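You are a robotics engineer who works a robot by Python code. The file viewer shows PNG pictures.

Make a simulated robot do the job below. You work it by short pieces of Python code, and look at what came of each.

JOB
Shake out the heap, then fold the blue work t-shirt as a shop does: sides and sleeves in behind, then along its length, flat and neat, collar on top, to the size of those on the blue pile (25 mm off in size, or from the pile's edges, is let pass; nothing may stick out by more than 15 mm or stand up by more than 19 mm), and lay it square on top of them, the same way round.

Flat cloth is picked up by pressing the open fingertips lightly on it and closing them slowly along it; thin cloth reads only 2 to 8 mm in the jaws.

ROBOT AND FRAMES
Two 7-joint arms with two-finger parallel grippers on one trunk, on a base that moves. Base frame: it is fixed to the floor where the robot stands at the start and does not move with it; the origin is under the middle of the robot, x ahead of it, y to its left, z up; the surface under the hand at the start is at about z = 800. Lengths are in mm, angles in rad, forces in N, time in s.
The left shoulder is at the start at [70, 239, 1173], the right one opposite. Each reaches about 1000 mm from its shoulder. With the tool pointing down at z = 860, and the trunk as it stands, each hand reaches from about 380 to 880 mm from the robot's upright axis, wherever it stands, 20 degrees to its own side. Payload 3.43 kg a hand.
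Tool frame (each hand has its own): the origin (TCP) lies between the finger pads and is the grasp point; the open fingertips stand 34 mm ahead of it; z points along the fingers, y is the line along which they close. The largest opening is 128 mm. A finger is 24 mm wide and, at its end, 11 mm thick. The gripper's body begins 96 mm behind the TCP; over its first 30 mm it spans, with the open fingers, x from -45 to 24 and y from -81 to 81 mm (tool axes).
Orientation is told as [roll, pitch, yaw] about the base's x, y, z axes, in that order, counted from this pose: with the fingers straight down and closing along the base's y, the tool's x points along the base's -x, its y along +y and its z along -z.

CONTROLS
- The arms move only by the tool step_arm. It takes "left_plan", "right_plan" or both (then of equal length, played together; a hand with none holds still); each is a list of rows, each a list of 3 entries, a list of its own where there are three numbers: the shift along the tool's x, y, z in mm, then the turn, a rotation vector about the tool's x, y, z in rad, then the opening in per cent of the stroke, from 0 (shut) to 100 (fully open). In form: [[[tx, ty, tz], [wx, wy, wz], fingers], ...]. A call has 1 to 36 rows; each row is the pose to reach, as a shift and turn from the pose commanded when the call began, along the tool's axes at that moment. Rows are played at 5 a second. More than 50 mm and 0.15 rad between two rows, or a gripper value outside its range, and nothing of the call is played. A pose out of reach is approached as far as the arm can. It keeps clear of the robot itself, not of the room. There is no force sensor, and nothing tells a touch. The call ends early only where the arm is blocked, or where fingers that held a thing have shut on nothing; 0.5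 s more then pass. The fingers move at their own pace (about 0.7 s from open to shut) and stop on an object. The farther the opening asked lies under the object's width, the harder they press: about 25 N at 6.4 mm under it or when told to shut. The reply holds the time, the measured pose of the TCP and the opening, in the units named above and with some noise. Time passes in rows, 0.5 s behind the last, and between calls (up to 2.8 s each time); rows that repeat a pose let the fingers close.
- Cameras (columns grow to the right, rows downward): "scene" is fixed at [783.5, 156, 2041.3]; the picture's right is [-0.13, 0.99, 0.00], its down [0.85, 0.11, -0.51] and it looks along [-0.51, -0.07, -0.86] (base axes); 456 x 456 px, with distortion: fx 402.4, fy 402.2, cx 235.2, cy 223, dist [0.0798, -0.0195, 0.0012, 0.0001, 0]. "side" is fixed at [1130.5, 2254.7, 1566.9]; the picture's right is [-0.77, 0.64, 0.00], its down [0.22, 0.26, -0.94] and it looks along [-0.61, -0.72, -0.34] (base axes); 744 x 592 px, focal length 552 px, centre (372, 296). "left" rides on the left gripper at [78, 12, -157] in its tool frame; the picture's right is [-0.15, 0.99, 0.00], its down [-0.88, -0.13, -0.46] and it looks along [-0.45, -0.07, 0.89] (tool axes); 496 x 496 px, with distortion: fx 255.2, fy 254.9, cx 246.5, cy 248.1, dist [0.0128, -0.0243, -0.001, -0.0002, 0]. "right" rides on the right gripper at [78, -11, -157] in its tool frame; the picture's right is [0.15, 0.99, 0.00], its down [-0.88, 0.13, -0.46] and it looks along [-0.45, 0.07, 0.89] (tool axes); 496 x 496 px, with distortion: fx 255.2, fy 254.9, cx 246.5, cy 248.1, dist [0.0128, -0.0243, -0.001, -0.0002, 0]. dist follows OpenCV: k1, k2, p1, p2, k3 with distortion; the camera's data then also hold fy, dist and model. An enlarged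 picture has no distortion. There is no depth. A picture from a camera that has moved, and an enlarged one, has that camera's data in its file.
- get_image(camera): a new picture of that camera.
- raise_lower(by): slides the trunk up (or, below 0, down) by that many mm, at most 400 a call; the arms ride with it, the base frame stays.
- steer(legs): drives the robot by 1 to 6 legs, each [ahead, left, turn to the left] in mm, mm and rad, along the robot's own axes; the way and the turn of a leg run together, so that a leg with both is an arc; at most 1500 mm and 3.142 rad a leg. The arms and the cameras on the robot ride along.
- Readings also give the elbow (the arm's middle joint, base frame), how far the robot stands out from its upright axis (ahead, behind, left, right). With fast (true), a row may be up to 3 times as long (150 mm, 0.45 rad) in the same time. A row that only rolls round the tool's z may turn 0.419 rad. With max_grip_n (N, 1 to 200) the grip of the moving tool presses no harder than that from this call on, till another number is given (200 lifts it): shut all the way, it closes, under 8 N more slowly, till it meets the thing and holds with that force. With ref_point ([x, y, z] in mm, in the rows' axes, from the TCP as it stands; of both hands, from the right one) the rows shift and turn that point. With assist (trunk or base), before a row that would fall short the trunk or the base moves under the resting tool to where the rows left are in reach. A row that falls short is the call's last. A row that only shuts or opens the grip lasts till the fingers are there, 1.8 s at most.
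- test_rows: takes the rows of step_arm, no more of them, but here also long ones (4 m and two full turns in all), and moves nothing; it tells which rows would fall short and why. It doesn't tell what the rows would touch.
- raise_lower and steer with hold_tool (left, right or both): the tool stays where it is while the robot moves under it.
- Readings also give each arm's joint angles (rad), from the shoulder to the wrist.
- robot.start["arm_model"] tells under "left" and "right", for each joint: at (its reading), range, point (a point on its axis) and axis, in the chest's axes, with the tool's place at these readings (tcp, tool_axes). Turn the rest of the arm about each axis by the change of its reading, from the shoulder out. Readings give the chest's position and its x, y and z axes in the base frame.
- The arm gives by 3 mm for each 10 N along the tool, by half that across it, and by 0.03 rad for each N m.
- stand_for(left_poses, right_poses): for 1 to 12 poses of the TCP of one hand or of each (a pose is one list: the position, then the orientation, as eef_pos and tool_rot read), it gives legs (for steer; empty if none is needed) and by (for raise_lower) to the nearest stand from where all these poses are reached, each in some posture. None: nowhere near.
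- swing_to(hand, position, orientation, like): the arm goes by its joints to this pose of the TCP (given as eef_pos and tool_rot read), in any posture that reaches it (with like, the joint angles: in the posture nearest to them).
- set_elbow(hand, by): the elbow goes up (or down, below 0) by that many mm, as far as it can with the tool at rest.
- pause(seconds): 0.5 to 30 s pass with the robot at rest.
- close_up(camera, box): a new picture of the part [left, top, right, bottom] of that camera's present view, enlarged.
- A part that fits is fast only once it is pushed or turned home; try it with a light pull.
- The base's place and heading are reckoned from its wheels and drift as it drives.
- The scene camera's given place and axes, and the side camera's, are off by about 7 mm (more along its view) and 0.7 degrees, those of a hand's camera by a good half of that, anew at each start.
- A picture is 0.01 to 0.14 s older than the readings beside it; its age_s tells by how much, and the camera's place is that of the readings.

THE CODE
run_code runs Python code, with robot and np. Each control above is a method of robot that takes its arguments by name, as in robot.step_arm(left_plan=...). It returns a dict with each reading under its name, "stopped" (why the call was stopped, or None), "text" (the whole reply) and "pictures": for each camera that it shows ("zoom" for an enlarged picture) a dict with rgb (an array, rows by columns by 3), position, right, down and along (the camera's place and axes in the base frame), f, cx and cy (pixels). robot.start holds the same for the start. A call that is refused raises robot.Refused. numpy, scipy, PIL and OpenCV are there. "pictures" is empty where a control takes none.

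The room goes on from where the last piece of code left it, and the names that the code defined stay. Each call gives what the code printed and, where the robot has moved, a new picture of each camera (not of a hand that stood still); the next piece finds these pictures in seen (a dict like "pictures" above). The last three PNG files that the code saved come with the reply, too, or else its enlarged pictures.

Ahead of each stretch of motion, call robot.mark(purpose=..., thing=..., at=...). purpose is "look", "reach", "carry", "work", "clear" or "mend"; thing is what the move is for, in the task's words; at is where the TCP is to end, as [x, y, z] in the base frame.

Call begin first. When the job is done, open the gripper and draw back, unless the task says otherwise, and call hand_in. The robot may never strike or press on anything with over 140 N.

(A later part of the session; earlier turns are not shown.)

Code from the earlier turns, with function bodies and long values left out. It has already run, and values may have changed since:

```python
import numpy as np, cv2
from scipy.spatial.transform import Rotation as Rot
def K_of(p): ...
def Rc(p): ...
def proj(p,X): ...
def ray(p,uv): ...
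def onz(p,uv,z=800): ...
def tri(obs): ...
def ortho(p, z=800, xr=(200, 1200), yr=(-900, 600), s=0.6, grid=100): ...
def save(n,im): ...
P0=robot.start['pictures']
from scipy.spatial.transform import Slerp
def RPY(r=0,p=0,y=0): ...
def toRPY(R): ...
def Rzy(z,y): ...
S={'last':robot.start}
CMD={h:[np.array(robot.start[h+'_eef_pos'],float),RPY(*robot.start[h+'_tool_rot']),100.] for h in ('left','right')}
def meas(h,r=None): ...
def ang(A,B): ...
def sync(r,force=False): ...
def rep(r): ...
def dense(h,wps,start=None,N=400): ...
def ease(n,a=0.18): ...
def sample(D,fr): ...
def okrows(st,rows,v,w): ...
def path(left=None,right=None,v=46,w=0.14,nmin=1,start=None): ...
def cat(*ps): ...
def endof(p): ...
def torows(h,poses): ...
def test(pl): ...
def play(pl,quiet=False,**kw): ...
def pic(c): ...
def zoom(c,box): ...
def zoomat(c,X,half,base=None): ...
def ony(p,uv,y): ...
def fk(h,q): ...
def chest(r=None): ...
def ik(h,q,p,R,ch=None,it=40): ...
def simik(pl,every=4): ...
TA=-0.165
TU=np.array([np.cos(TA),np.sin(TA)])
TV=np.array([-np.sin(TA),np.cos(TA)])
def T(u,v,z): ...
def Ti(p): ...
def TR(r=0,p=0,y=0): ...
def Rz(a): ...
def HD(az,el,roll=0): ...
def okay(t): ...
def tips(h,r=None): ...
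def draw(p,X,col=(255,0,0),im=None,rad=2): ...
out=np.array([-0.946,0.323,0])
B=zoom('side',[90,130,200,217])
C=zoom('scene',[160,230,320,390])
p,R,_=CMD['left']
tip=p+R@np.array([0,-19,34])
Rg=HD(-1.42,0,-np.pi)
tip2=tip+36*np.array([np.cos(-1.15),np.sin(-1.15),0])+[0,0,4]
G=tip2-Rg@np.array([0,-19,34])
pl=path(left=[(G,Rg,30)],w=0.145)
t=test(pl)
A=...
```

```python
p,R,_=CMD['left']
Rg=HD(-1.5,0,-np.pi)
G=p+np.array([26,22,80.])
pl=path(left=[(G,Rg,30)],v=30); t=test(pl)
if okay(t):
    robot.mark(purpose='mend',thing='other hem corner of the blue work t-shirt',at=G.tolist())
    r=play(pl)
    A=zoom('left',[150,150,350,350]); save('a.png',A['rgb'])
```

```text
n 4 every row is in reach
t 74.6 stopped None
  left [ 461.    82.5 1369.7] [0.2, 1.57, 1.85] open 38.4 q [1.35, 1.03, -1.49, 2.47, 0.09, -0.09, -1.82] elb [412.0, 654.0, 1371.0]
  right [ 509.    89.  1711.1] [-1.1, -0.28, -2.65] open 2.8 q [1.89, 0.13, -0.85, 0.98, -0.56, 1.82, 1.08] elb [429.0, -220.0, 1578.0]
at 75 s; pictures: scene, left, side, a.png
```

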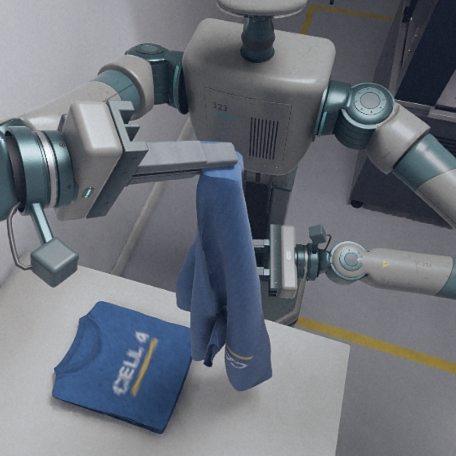

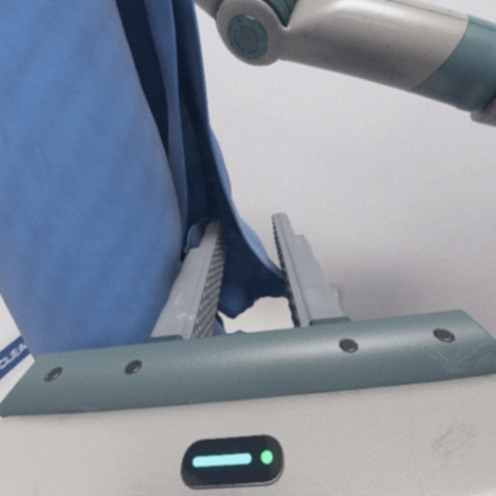

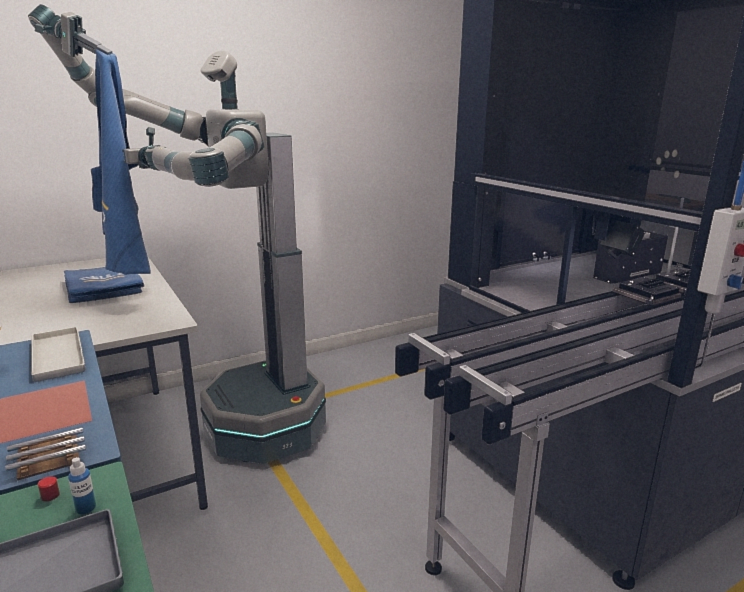

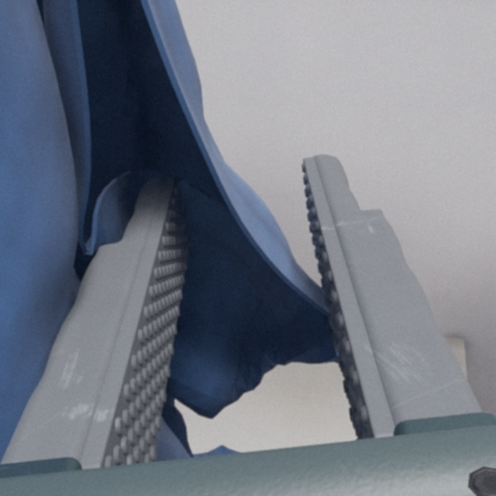

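```python
p,R,_=CMD['left']
G=p+np.array([-8,-6,-76.])
pl=path(left=[(G,R,30)],v=30); t=test(pl)
if okay(t):
    robot.mark(purpose='mend',thing='other hem corner of the blue work t-shirt',at=G.tolist())
    r=play(pl)
    A=zoom('left',[150,150,350,350]); save('a.png',A['rgb'])
```

```text
n 3 every row is in reach
t 79.0 stopped None
  left [ 453.8   76.1 1293.7] [-2.15, 1.57, -0.51] open 38.4 q [1.06, 1.0, -1.42, 2.42, -0.07, -0.07, -1.89] elb [398.0, 647.0, 1301.0]
  right [ 508.8   89.  1711.2] [-1.1, -0.28, -2.65] open 2.8 q [1.89, 0.13, -0.85, 0.98, -0.56, 1.82, 1.08] elb [429.0, -220.0, 1578.0]
at 79 s; pictures: scene, left, side, a.png
```

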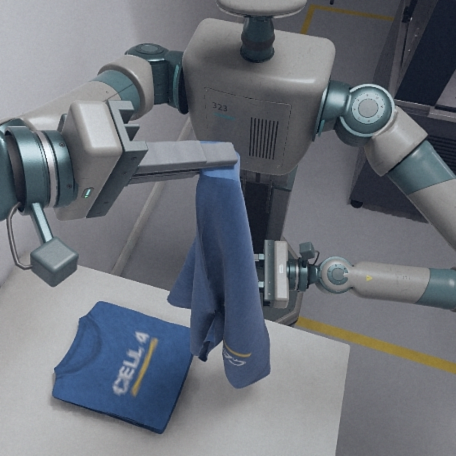

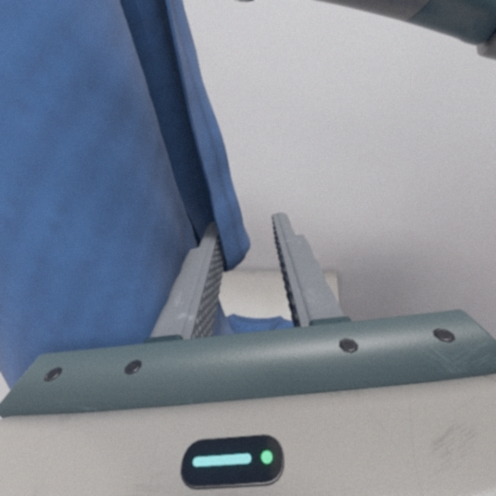

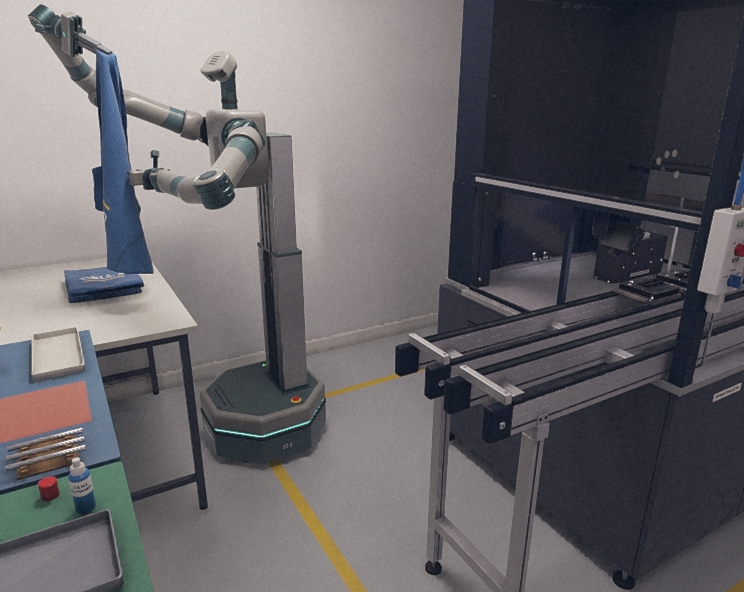

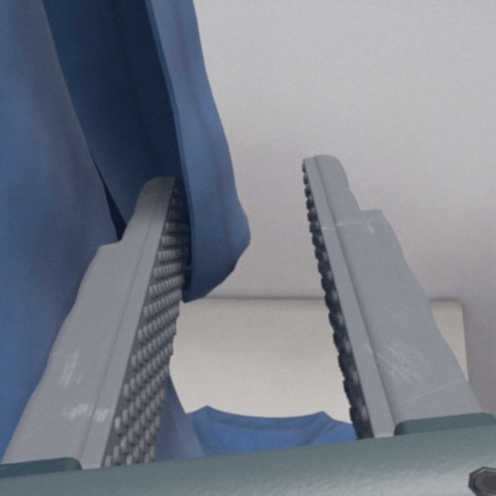

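```python
p,R,_=CMD['left']
robot.mark(purpose='reach',thing='other hem corner of the blue work t-shirt',at=p.tolist())
r=play({'left':[(p,R,0)]})
A=zoom('left',[150,150,350,350]); save('a.png',A['rgb'])
```

```text
t 79.8 stopped None
  left [ 453.7   76.5 1293.8] [-3.1, 1.57, -1.46] open 2.5 q [1.06, 1.0, -1.42, 2.42, -0.07, -0.07, -1.89] elb [398.0, 648.0, 1301.0]
  right [ 509.    89.1 1711.1] [-1.1, -0.28, -2.65] open 2.8 q [1.89, 0.13, -0.85, 0.98, -0.56, 1.82, 1.08] elb [429.0, -220.0, 1578.0]
at 80 s; pictures: scene, left, side, a.png
```

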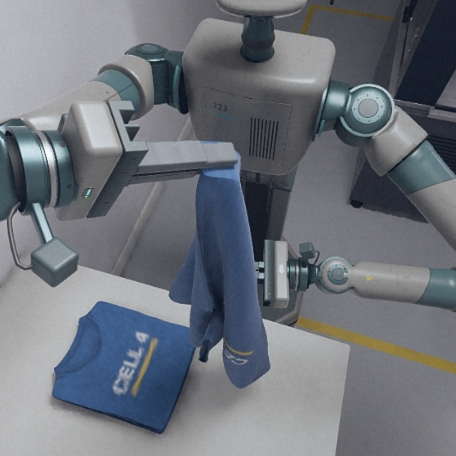

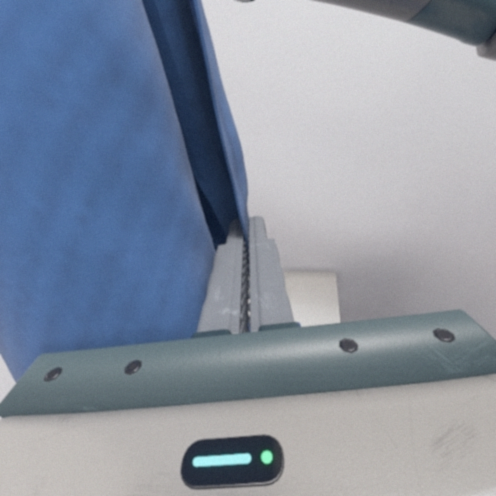

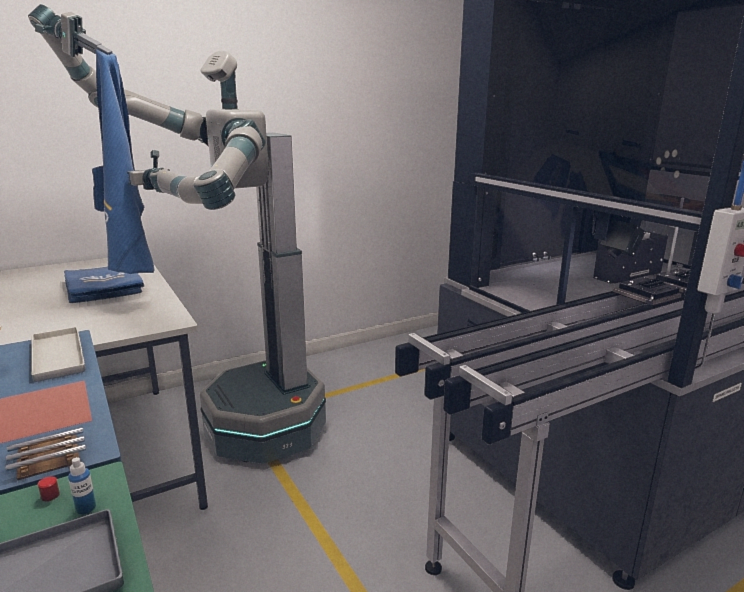

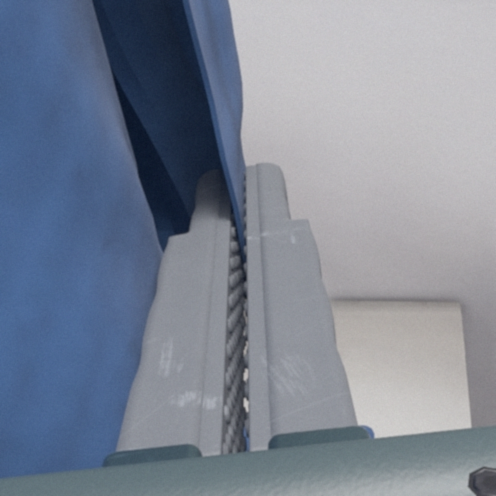

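```python
def pinch(h,pose): return pose[0]+pose[1][:,2]*(18 if h=='left' else 0)
def gap(pl): return np.array([np.linalg.norm(pinch('left',a)-pinch('right',b)) for a,b in zip(pl['left'],pl['right'])])
RL=HD(TA-np.pi/2,-0.8,-np.pi); RR=HD(TA+np.pi/2-0.15,-0.4,1.9*np.pi)
pl=path(left=[([490,210,1380],HD(-1.6,-0.3,-np.pi),0),(T(190,-108,1630),RL,0)],
        right=[([525,10,1680],HD(1.85,-0.42,1.72*np.pi),0),(T(190,-545,1620),RR,0)],v=40)
print(gap(pl)); t=test(pl); simik(pl,5)
if okay(t) and gap(pl).max()<436:
    robot.mark(purpose='work',thing='shake out the blue work t-shirt',at=T(190,-108,1630).tolist())
    r=play(pl)
```

```text
[411.9 395.2 379.4 367.5 358.4 351.5 348.6 350.3 356.4 366.8 380.9 398.3 415.  424.5]
n 14 every row is in reach
left 0 err0 [1.15, 1.05, -1.48, 2.42, -0.04, -0.02, -1.88] elb [ 395.  662. 1326.] wr [ 441.  328. 1307.]
left 5 err0 [2.36, 1.24, -2.33, 2.23, -0.24, 0.59, -1.3] elb [ 311.  719. 1521.] wr [ 507.  447. 1480.]
left 10 err0 [2.64, 1.02, -2.32, 1.71, -0.28, 1.24, -1.09] elb [ 311.  674. 1625.] wr [ 586.  488. 1691.]
left 13 err0 [2.63, 0.81, -2.29, 1.32, -0.25, 1.56, -1.12] elb [ 337.  611. 1684.] wr [ 627.  480. 1799.]
right 0 err0 [1.88, 0.15, -0.86, 0.99, -0.56, 1.8, 1.12] elb [ 431. -229. 1572.] wr [ 632.  -94. 1808.]
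right 5 err0 [1.82, 0.48, -0.95, 1.33, -0.59, 1.5, 1.62] elb [ 385. -356. 1538.] wr [ 578. -206. 1771.]
right 10 err0 [1.81, 0.81, -1.07, 1.64, -0.67, 1.18, 2.13] elb [ 293. -461. 1514.] wr [ 497. -294. 1725.]
right 13 err0 [1.86, 0.94, -1.15, 1.75, -0.75, 1.09, 2.39] elb [ 246. -491. 1514.] wr [ 461. -320. 1712.]
t 86.0 stopped None
  left [ 600.3  317.1 1631.4] [-0.0, 0.77, 1.4] open 2.5 q [2.44, 0.89, -1.92, 1.33, -0.44, 1.62, -0.95] elb [362.0, 625.0, 1641.0]
  right [ 527.  -114.3 1620.9] [-0.64, -1.07, 1.96] open 2.8 q [1.87, 0.95, -1.16, 1.76, -0.74, 1.09, 2.39] elb [241.0, -494.0, 1517.0]
at 86 s; pictures: scene, right, left, side
```

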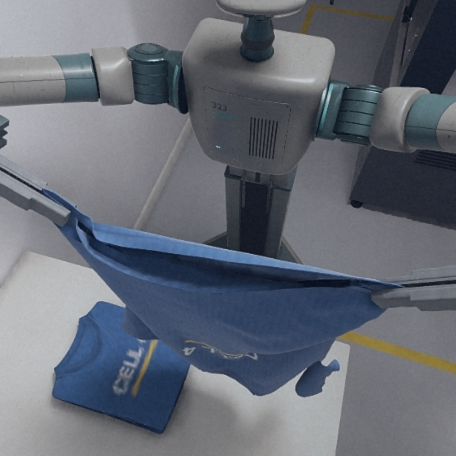

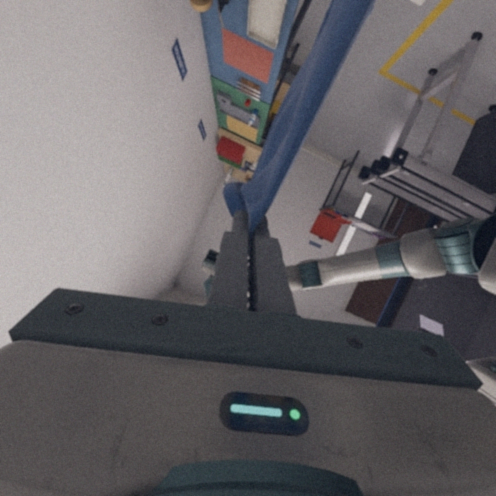

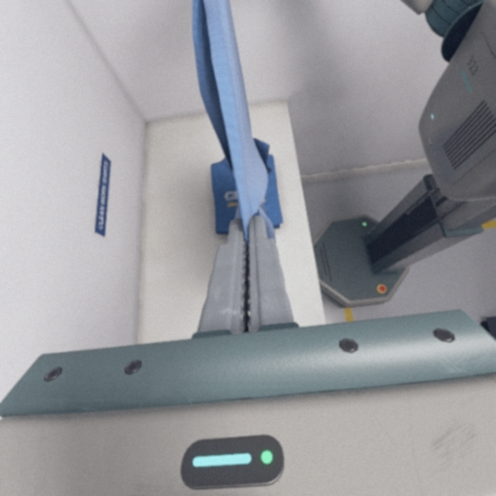

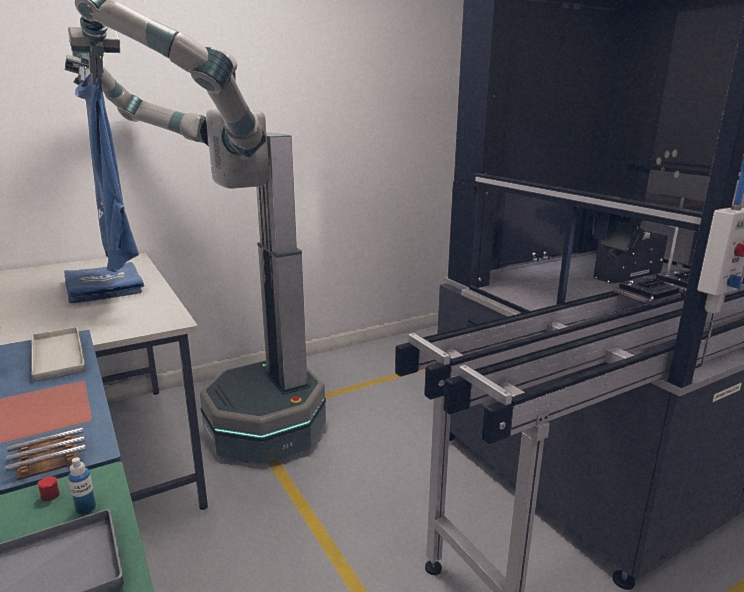

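```python
B=zoom('side',[20,60,290,290]); C=zoom('scene',[50,170,400,456]); D=zoom('left',[160,80,330,250]); E=zoom('scene',[250,300,370,420]);F=zoom('scene',[100,280,220,400])
save('a.png',B['rgb']); save('b.png',cv2.resize(C['rgb'],None,fx=2,fy=2,interpolation=cv2.INTER_CUBIC)); save('c.png',np.hstack([D['rgb'][:456],E['rgb'],F['rgb']]))
```

```text
at 89 s; pictures: a.png, b.png, c.png
```

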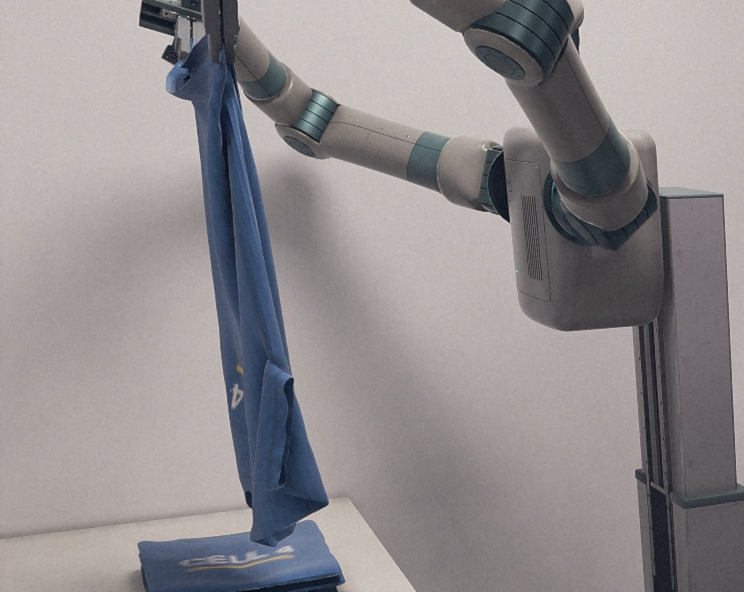

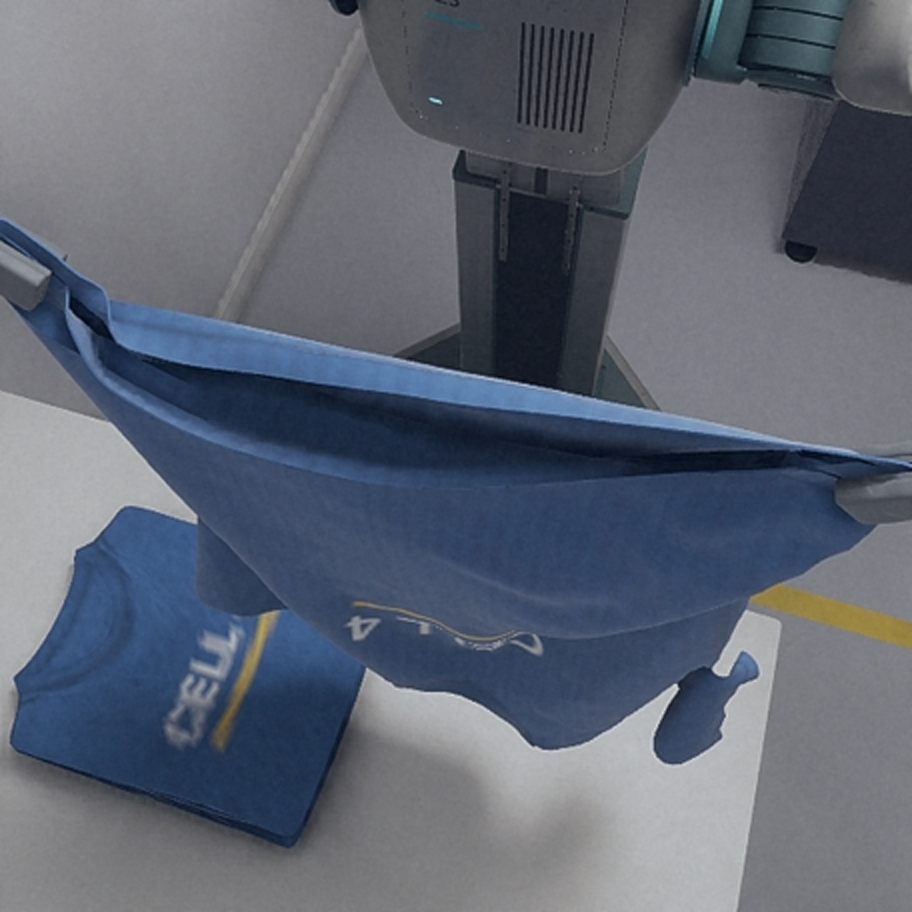

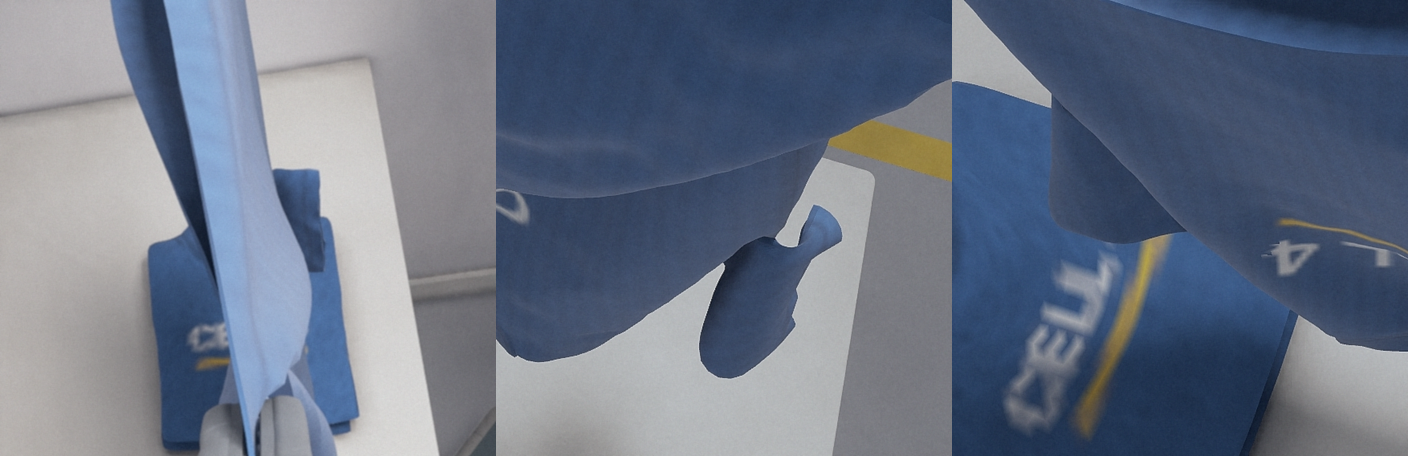

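```python
U3=np.r_[TU,0]; V3=np.r_[TV,0]; Z3=np.array([0,0,1.])
offs=[(45,45),(45,45),(-45,-45),(-45,-45),(50,45),(50,45),(-45,-45),(-45,-45),(40,35),(40,35),(0,0),(0,0)]
pl={h:[(CMD[h][0]+a*U3+b*Z3,CMD[h][1],0) for a,b in offs] for h in CMD}
t=test(pl)
if okay(t):
    robot.mark(purpose='work',thing='shake out the blue work t-shirt',at=CMD['left'][0].tolist())
    r=play(pl,fast=True)
```

```text
n 12 every row is in reach
t 96.0 stopped None
  left [ 598.8  318.9 1631.4] [-0.0, 0.77, 1.4] open 2.5 q [2.45, 0.9, -1.92, 1.33, -0.44, 1.62, -0.95] elb [360.0, 625.9, 1640.0]
  right [ 526.  -112.9 1621. ] [-0.64, -1.07, 1.96] open 2.8 q [1.86, 0.94, -1.14, 1.76, -0.75, 1.09, 2.4] elb [243.0, -493.0, 1514.0]
at 96 s; pictures: scene, side
```

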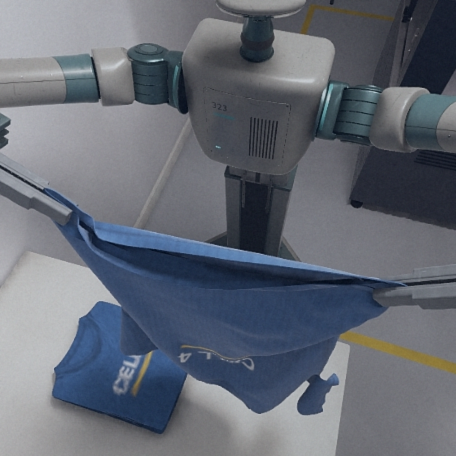

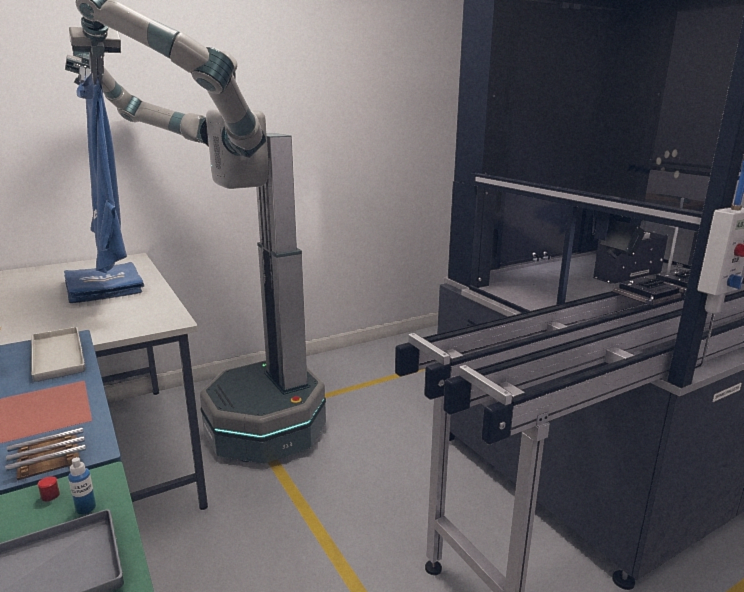

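```python
B=zoom('side',[20,60,290,290]); C=zoom('scene',[50,170,400,456]); D=zoom('left',[160,80,330,250])
save('a.png',B['rgb']); save('b.png',cv2.resize(C['rgb'],None,fx=2,fy=2,interpolation=cv2.INTER_CUBIC)); save('c.png',D['rgb'])
```

```text
at 99 s; pictures: a.png, b.png, c.png
```

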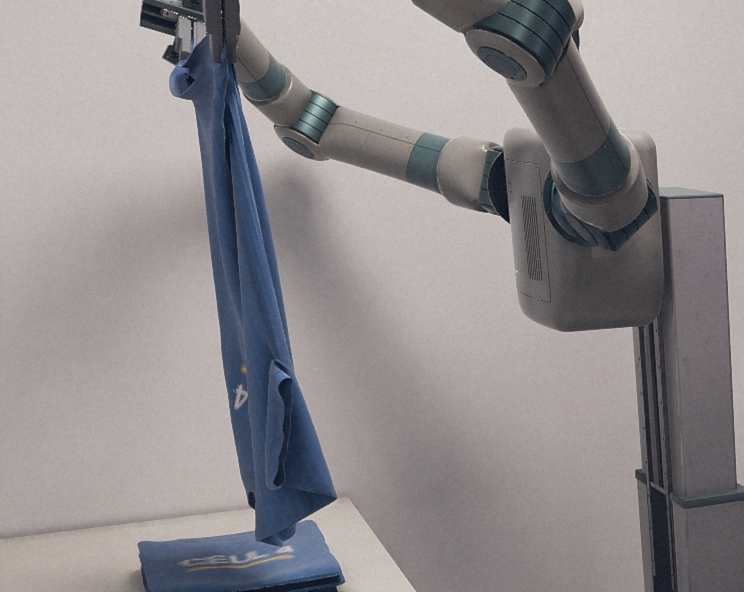

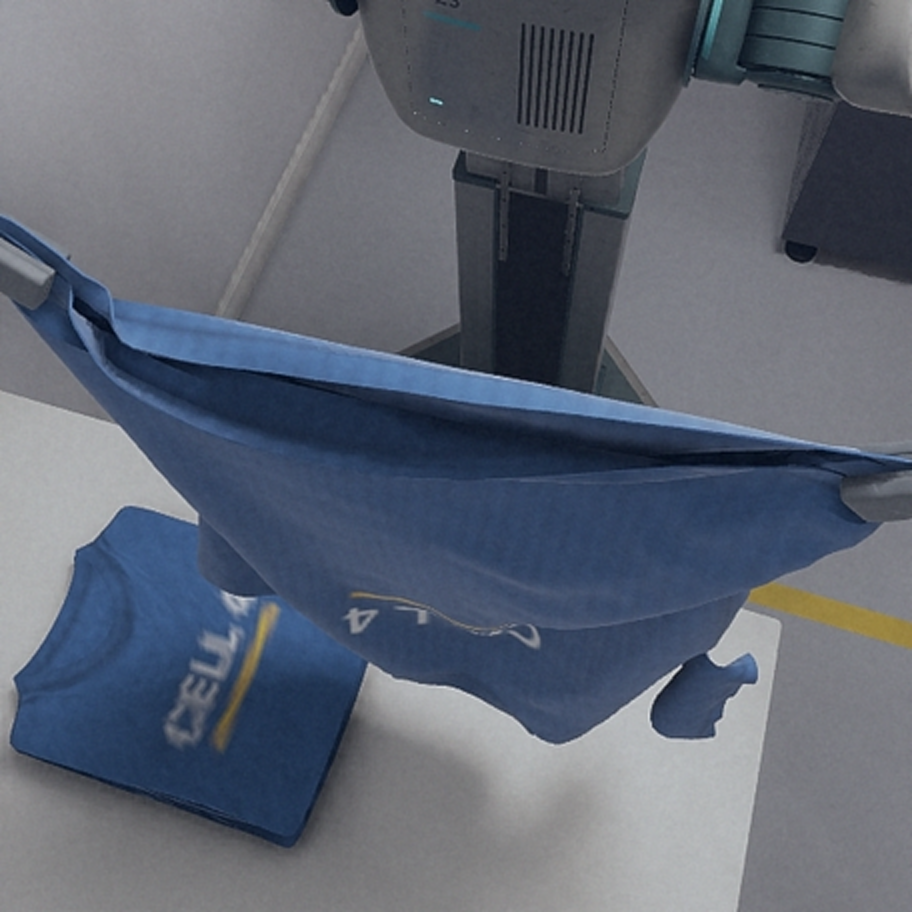

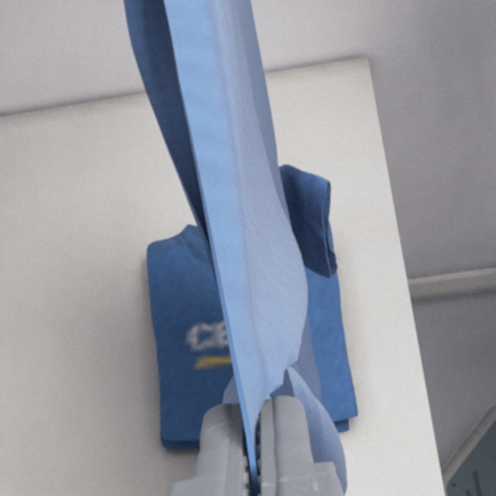

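```python
SC=pic('scene'); SD=pic('side'); LF=pic('left')
print('collar pt',Ti(tri([(C,(555/2,742/2)),(B,(283,545))])[0]),tri([(C,(555/2,742/2)),(B,(283,545))])[1])
print('collar pt2',Ti(tri([(C,(400/2,672/2)),(B,(252,507))])[0]))
print('table far-right',Ti(onz(LF,[(146,122),(288,99),(137,330),(325,320)],800)))
G1=zoom('side',[130,330,350,530]); G2=zoom('left',[290,190,440,340])
save('a.png',G1['rgb']); save('b.png',G2['rgb'])
print('leg foot',Ti(onz(SD,[(203,509),(156,394)],0)))
print('base rim', Ti(onz(P0['scene'],[(166,292),(170,247),(190,228),(262,232),(281,258),(277,303),(250,322)],300))-Ti([0,0,0]))
```

```text
collar pt [ 216.5 -217.1  967.5] [array([ 1.7, -5.7]), array([-7.9,  2.1])]
collar pt2 [ 219.4 -375.4  989.5]
table far-right [[  688.5 -1098.    800. ]
 [  -29.2 -1089.2   800. ]
 [  712.9   -90.4   800. ]
 [   -6.4   -50.9   800. ]]
leg foot [[   63.7    -9.7     0. ]
 [   50.2 -1064.9     0. ]]
base rim [[ 194.2 -214.   300. ]
 [ -25.4 -282.2  300. ]
 [-153.7 -226.4  300. ]
 [-235.8  123.9  300. ]
 [-124.   247.5  300. ]
 [  98.7  282.   300. ]
 [ 216.8  189.5  300. ]]
at 102 s; pictures: a.png, b.png
```

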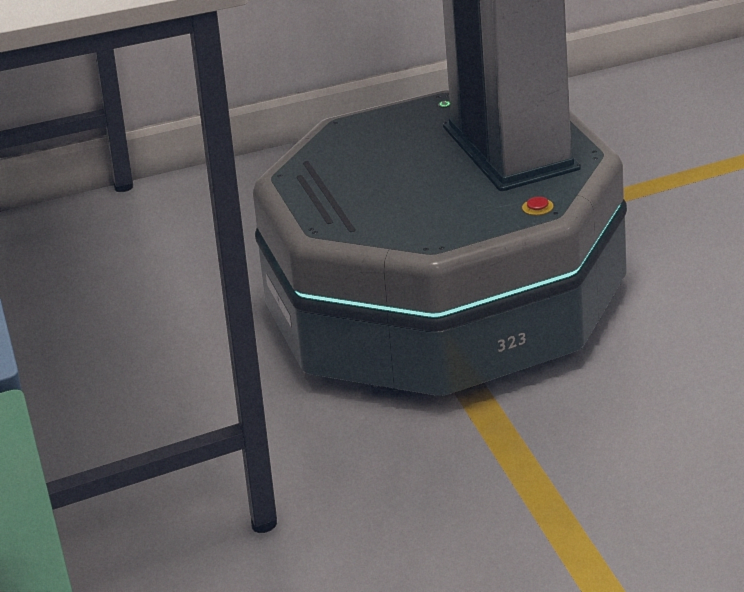

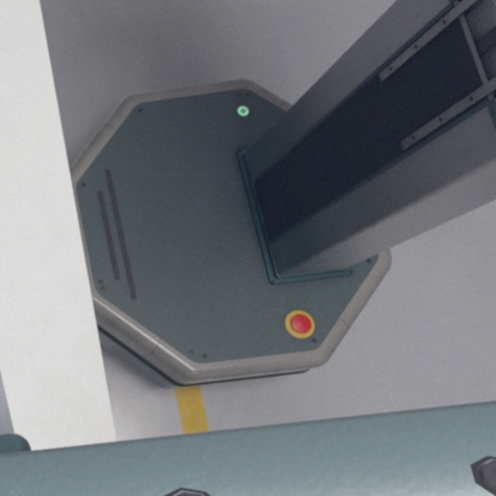

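```python
vL,vR=-24,-463
RL1=HD(TA-np.pi/2+0.1,-0.85,-np.pi); RR1=HD(TA+np.pi/2-0.1,-0.4,1.9*np.pi)
p1=path(left=[(T(-20,vL,1570),RL1,0)],right=[(T(-20,vR,1560),RR1,0)],v=32)
print(gap(p1)); t=test(p1); simik(p1,20)
# rest, with chest shifted
c,A_=chest(); ch2=(c+170*U3-150*Z3,A_)
RLe=Rzy(-Z3*1+0.40*U3-0.30*V3, U3)
print(RL1.round(2)); print(RLe.round(2))
RRe=HD(TA+np.pi/2-0.35,-0.6,1.95*np.pi)
st={'left':(T(150,vL,1420),RL1,0),'right':(T(150,vR,1410),RR1,0)}
prof=[(235,500),(410,300),(575,105),(622,36)]
p4=path(left=[(T(u,vL+(8 if h<200 else 0),800+h+4),(RLe if h<200 else Slerp([0,1],Rot.from_matrix([RL1,RLe]))((u-150)/425).as_matrix()),0) for u,h in prof],
        right=[(T(u+6,vR+(-8 if h<200 else 0),800+h+4),(RRe if h<200 else Slerp([0,1],Rot.from_matrix([RR1,RRe]))((u-150)/425).as_matrix()),0) for u,h in prof],start=st,v=32)
print(gap(p4))
for h in CMD:
    q=np.array(S['last'][h+'_joint angles'])
    for p,R,o in p1[h]: q,e,pts=ik(h,q,p,R)
    for i,(p,R,o) in enumerate(p4[h]):
        q,e,pts=ik(h,q,p,R,ch2)
        if i%6==0 or i==len(p4[h])-1: print(h,i,'%.0f'%e,q.round(2).tolist(),'elb',Ti(pts[3]).round(),'wr',Ti(pts[5]).round())
```

```text
[424.7 425.  425.3 425.6 426.  426.3 426.7 427.  427.2]
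n 9 every row is in reach
left 0 err0 [2.46, 0.92, -1.93, 1.37, -0.45, 1.61, -0.93] elb [ 354.  636. 1634.] wr [ 612.  488. 1796.]
left 8 err0 [2.77, 1.4, -1.91, 1.9, -0.53, 1.72, -0.58] elb [ 232.  751. 1514.] wr [ 416.  591. 1747.]
right 0 err0 [1.86, 0.95, -1.14, 1.8, -0.76, 1.06, 2.43] elb [ 242. -495. 1512.] wr [ 448. -312. 1708.]
right 8 err0 [2.02, 1.05, -1.21, 2.43, -0.91, 0.69, 2.92] elb [ 189. -513. 1536.] wr [ 277. -207. 1652.]
[[-0.1 -1.  -0. ]
 [-0.8  0.1 -0.7]
 [ 0.7 -0.  -0.8]]
[[ 0.2  0.9  0.3]
 [ 0.9 -0.1 -0.3]
 [-0.3  0.3 -0.9]]
[427.1 427.1 427.  427.  427.  427.1 427.1 427.1 427.  426.9 427.  427.1 427.4 428.  428.9 430.2 431.9 434.1 436.7 439.4 442.1 444.7 447.  448.9
 450.1 450.7 450.6 450.5 450.5]
left 0 0 [2.76, 1.41, -1.92, 1.91, -0.55, 1.7, -0.56] elb [ -75.  259. 1358.] wr [ 138.  132. 1588.]
left 6 0 [2.62, 1.52, -2.11, 2.03, -0.81, 1.36, -0.14] elb [ -81.  267. 1308.] wr [ 194.  134. 1455.]
left 12 0 [2.4, 1.4, -2.32, 2.0, -1.05, 0.9, 0.47] elb [ -41.  260. 1327.] wr [ 263.  111. 1337.]
left 18 0 [2.14, 1.1, -2.46, 1.8, -1.16, 0.53, 1.22] elb [  73.  213. 1366.] wr [ 354.   76. 1236.]
left 24 0 [1.79, 0.74, -2.45, 1.31, -0.87, 0.49, 1.69] elb [ 206.  117. 1320.] wr [ 478.   49. 1131.]
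left 28 0 [1.5, 0.59, -2.28, 0.86, -0.68, 0.61, 1.48] elb [ 247.   58. 1224.] wr [ 538.   47. 1051.]
right 0 0 [2.0, 1.06, -1.22, 2.43, -0.93, 0.68, 2.91] elb [  93. -995. 1382.] wr [ 134. -679. 1495.]
right 6 0 [1.75, 1.04, -1.38, 2.36, -1.18, 0.62, 2.79] elb [ 122. -990. 1322.] wr [ 219. -674. 1391.]
right 12 0 [1.52, 0.94, -1.51, 2.12, -1.3, 0.55, 2.59] elb [ 161. -964. 1261.] wr [ 320. -665. 1273.]
right 18 0 [1.32, 0.77, -1.51, 1.72, -1.22, 0.55, 2.29] elb [ 201. -913. 1192.] wr [ 421. -659. 1155.]
right 24 0 [1.13, 0.51, -1.39, 1.13, -1.06, 0.68, 1.9] elb [ 236. -819. 1111.] wr [ 521. -654. 1033.]
right 28 0 [1.07, 0.31, -1.28, 0.69, -0.96, 0.83, 1.58] elb [ 252. -739. 1080.] wr [ 561. -654.  973.]
at 103 s; pictures: scene, side
```

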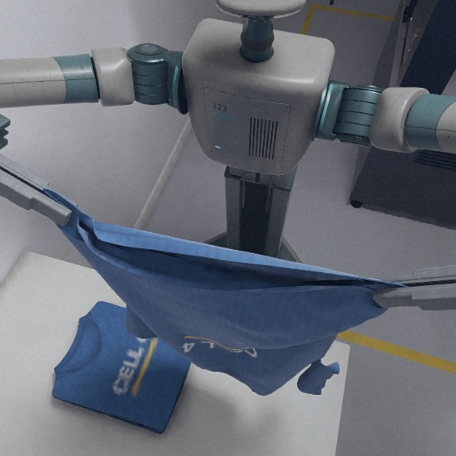

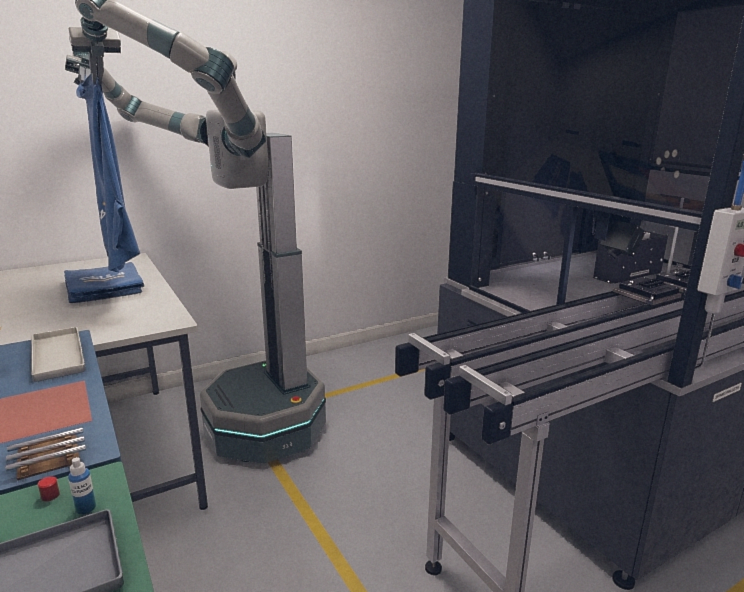

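```python
RR1=HD(TA+np.pi/2-0.1,-0.4,1.83*np.pi)
p1=path(left=[(T(-20,vL,1570),RL1,0)],right=[(T(-20,vR,1560),RR1,0)],v=28)
t=test(p1)
if okay(t):
    robot.mark(purpose='carry',thing='blue work t-shirt, to lay it flat',at=T(150,vL,1420).tolist())
    r=play(p1)
    r=robot.raise_lower(by=-150); sync(r,True); rep(r)
```

```text
n 10 every row is in reach
t 106.3 stopped None
  left [ 406.4  435.3 1570.7] [-0.01, 0.72, 1.5] open 2.5 q [2.64, 1.41, -1.75, 1.9, -0.54, 1.73, -0.56] elb [236.0, 751.0, 1508.0]
  right [ 333.2    1.6 1560.8] [-0.88, -0.92, 2.3] open 2.8 q [1.96, 1.05, -1.12, 2.44, -0.94, 0.72, 2.74] elb [194.0, -513.0, 1528.0]
t 108.6 stopped None
  left [ 407.2  435.8 1421.3] [-0.01, 0.72, 1.5] open 2.5 q [2.65, 1.41, -1.76, 1.9, -0.54, 1.73, -0.56] elb [236.0, 751.0, 1359.0]
  right [ 333.3    2.3 1411. ] [-0.88, -0.92, 2.3] open 2.8 q [1.98, 1.05, -1.14, 2.44, -0.94, 0.71, 2.73] elb [193.0, -513.0, 1381.0]
at 109 s; pictures: scene, right, left, side
```

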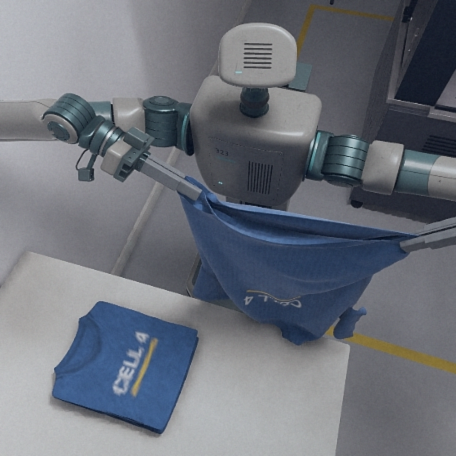

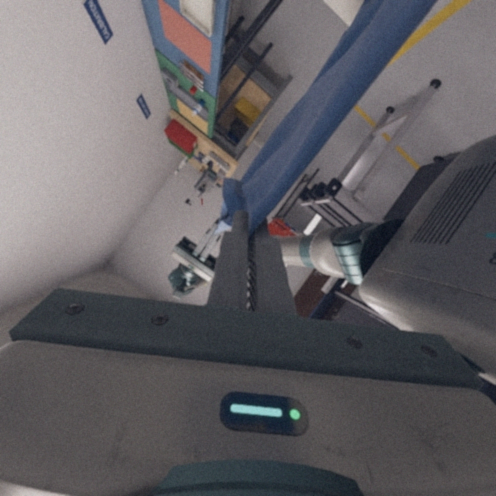

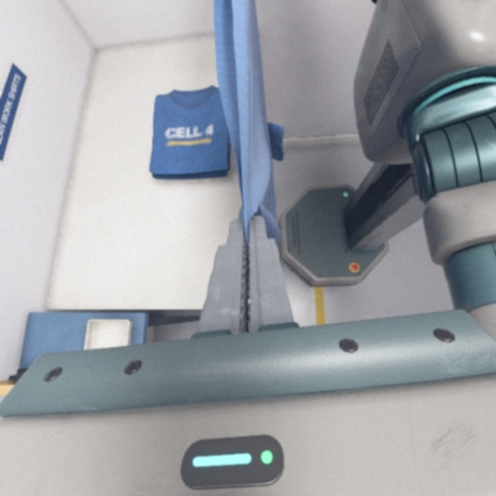

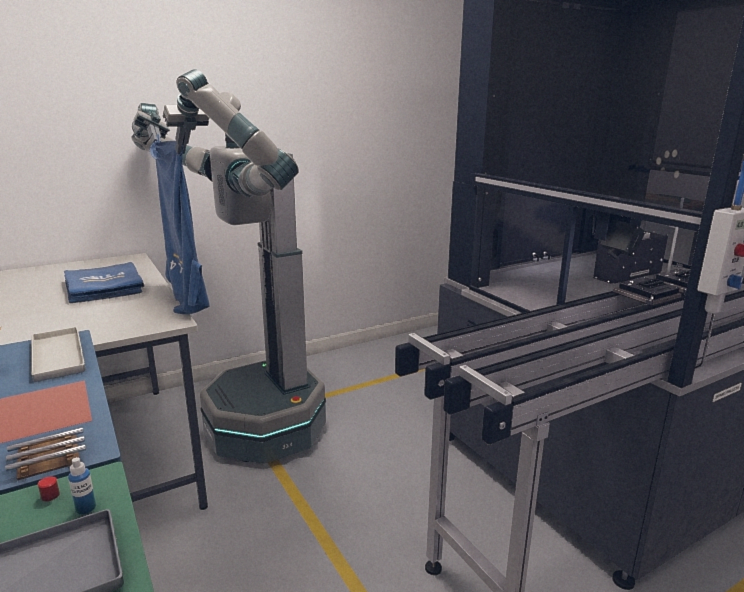

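```python
B=zoom('side',[120,230,250,333]); C=zoom('scene',[180,230,380,380])
save('a.png',B['rgb']); save('b.png',cv2.resize(C['rgb'],None,fx=1.6,fy=1.6,interpolation=cv2.INTER_CUBIC))
```

```text
at 111 s; pictures: a.png, b.png
```

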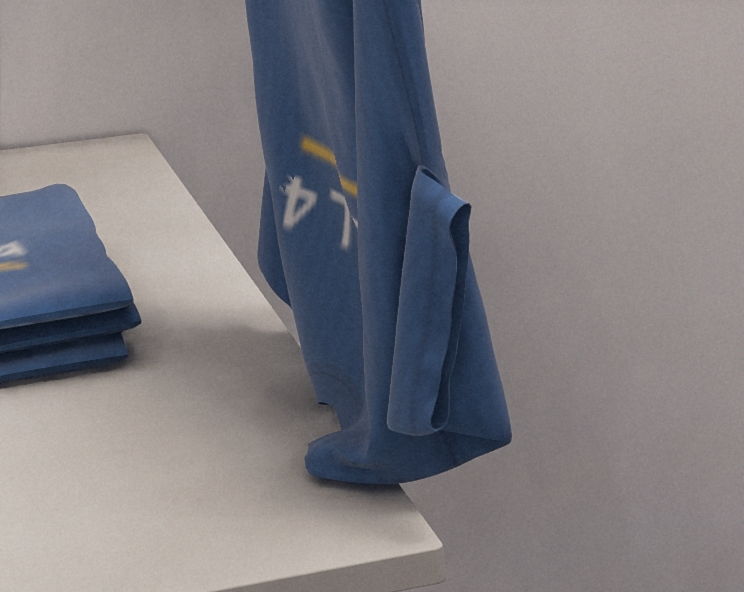

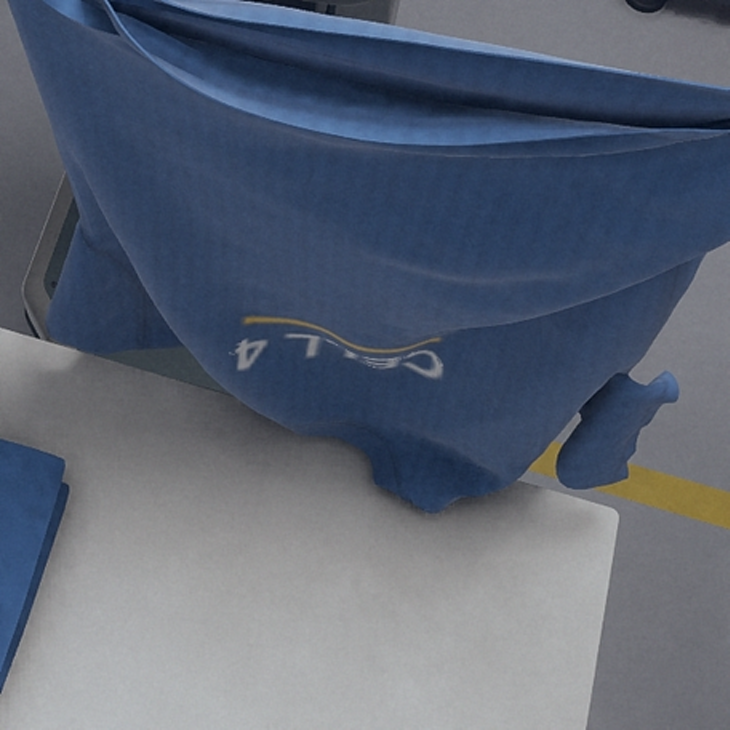

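```python
RR1=HD(TA+np.pi/2+0.15,-0.5,1.83*np.pi)
p1=path(left=[(T(-60,vL,1432),RL1,0),(T(-85,vL,1420),RL1,0),(T(-85,vL,1385),RL1,0)],right=[(T(-60,vR,1422),RR1,0),(T(-85,vR,1410),RR1,0),(T(-85,vR,1375),RR1,0)],v=20)
t=test(p1); simik(p1,3); print(gap(p1))
if okay(t):
    robot.mark(purpose='mend',thing='blue work t-shirt, to lay it flat',at=T(-85,vL,1385).tolist())
    r=play(p1)
    B=zoom('side',[120,230,250,333]); save('a.png',B['rgb'])
```

```text
n 9 every row is in reach
left 0 err0 [2.65, 1.41, -1.76, 1.9, -0.53, 1.74, -0.55] elb [ 235.  751. 1360.] wr [ 410.  593. 1602.]
left 3 err0 [2.71, 1.44, -1.72, 1.95, -0.48, 1.77, -0.47] elb [ 224.  757. 1350.] wr [ 373.  598. 1609.]
left 6 err0 [2.72, 1.51, -1.71, 2.03, -0.47, 1.77, -0.44] elb [ 212.  764. 1324.] wr [ 352.  602. 1586.]
left 8 err0 [2.71, 1.56, -1.73, 2.08, -0.5, 1.76, -0.46] elb [ 205.  767. 1306.] wr [ 352.  602. 1562.]
right 0 err0 [1.95, 1.04, -1.13, 2.41, -0.89, 0.74, 2.67] elb [ 199. -510. 1379.] wr [ 281. -208. 1508.]
right 3 err0 [1.93, 0.98, -1.05, 2.34, -0.72, 0.86, 2.51] elb [ 222. -499. 1382.] wr [ 292. -203. 1530.]
right 6 err0 [1.93, 0.98, -1.02, 2.42, -0.68, 0.85, 2.52] elb [ 219. -500. 1383.] wr [ 267. -194. 1519.]
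right 8 err0 [1.88, 1.01, -1.05, 2.49, -0.73, 0.8, 2.51] elb [ 215. -506. 1368.] wr [ 267. -194. 1488.]
[427.7 427.6 427.6 427.6 427.7 427.4 427.3 427.2 427.2]
t 113.1 stopped None
  left [ 341.4  446.  1383.8] [0.0, 0.72, 1.51] open 2.5 q [2.58, 1.56, -1.58, 2.08, -0.49, 1.76, -0.44] elb [206.0, 766.0, 1305.0]
  right [ 269.3   12.9 1374.5] [-0.75, -0.85, 2.45] open 2.8 q [1.89, 1.01, -1.04, 2.49, -0.73, 0.8, 2.52] elb [214.0, -507.0, 1368.0]
at 113 s; pictures: scene, right, left, side, a.png
```

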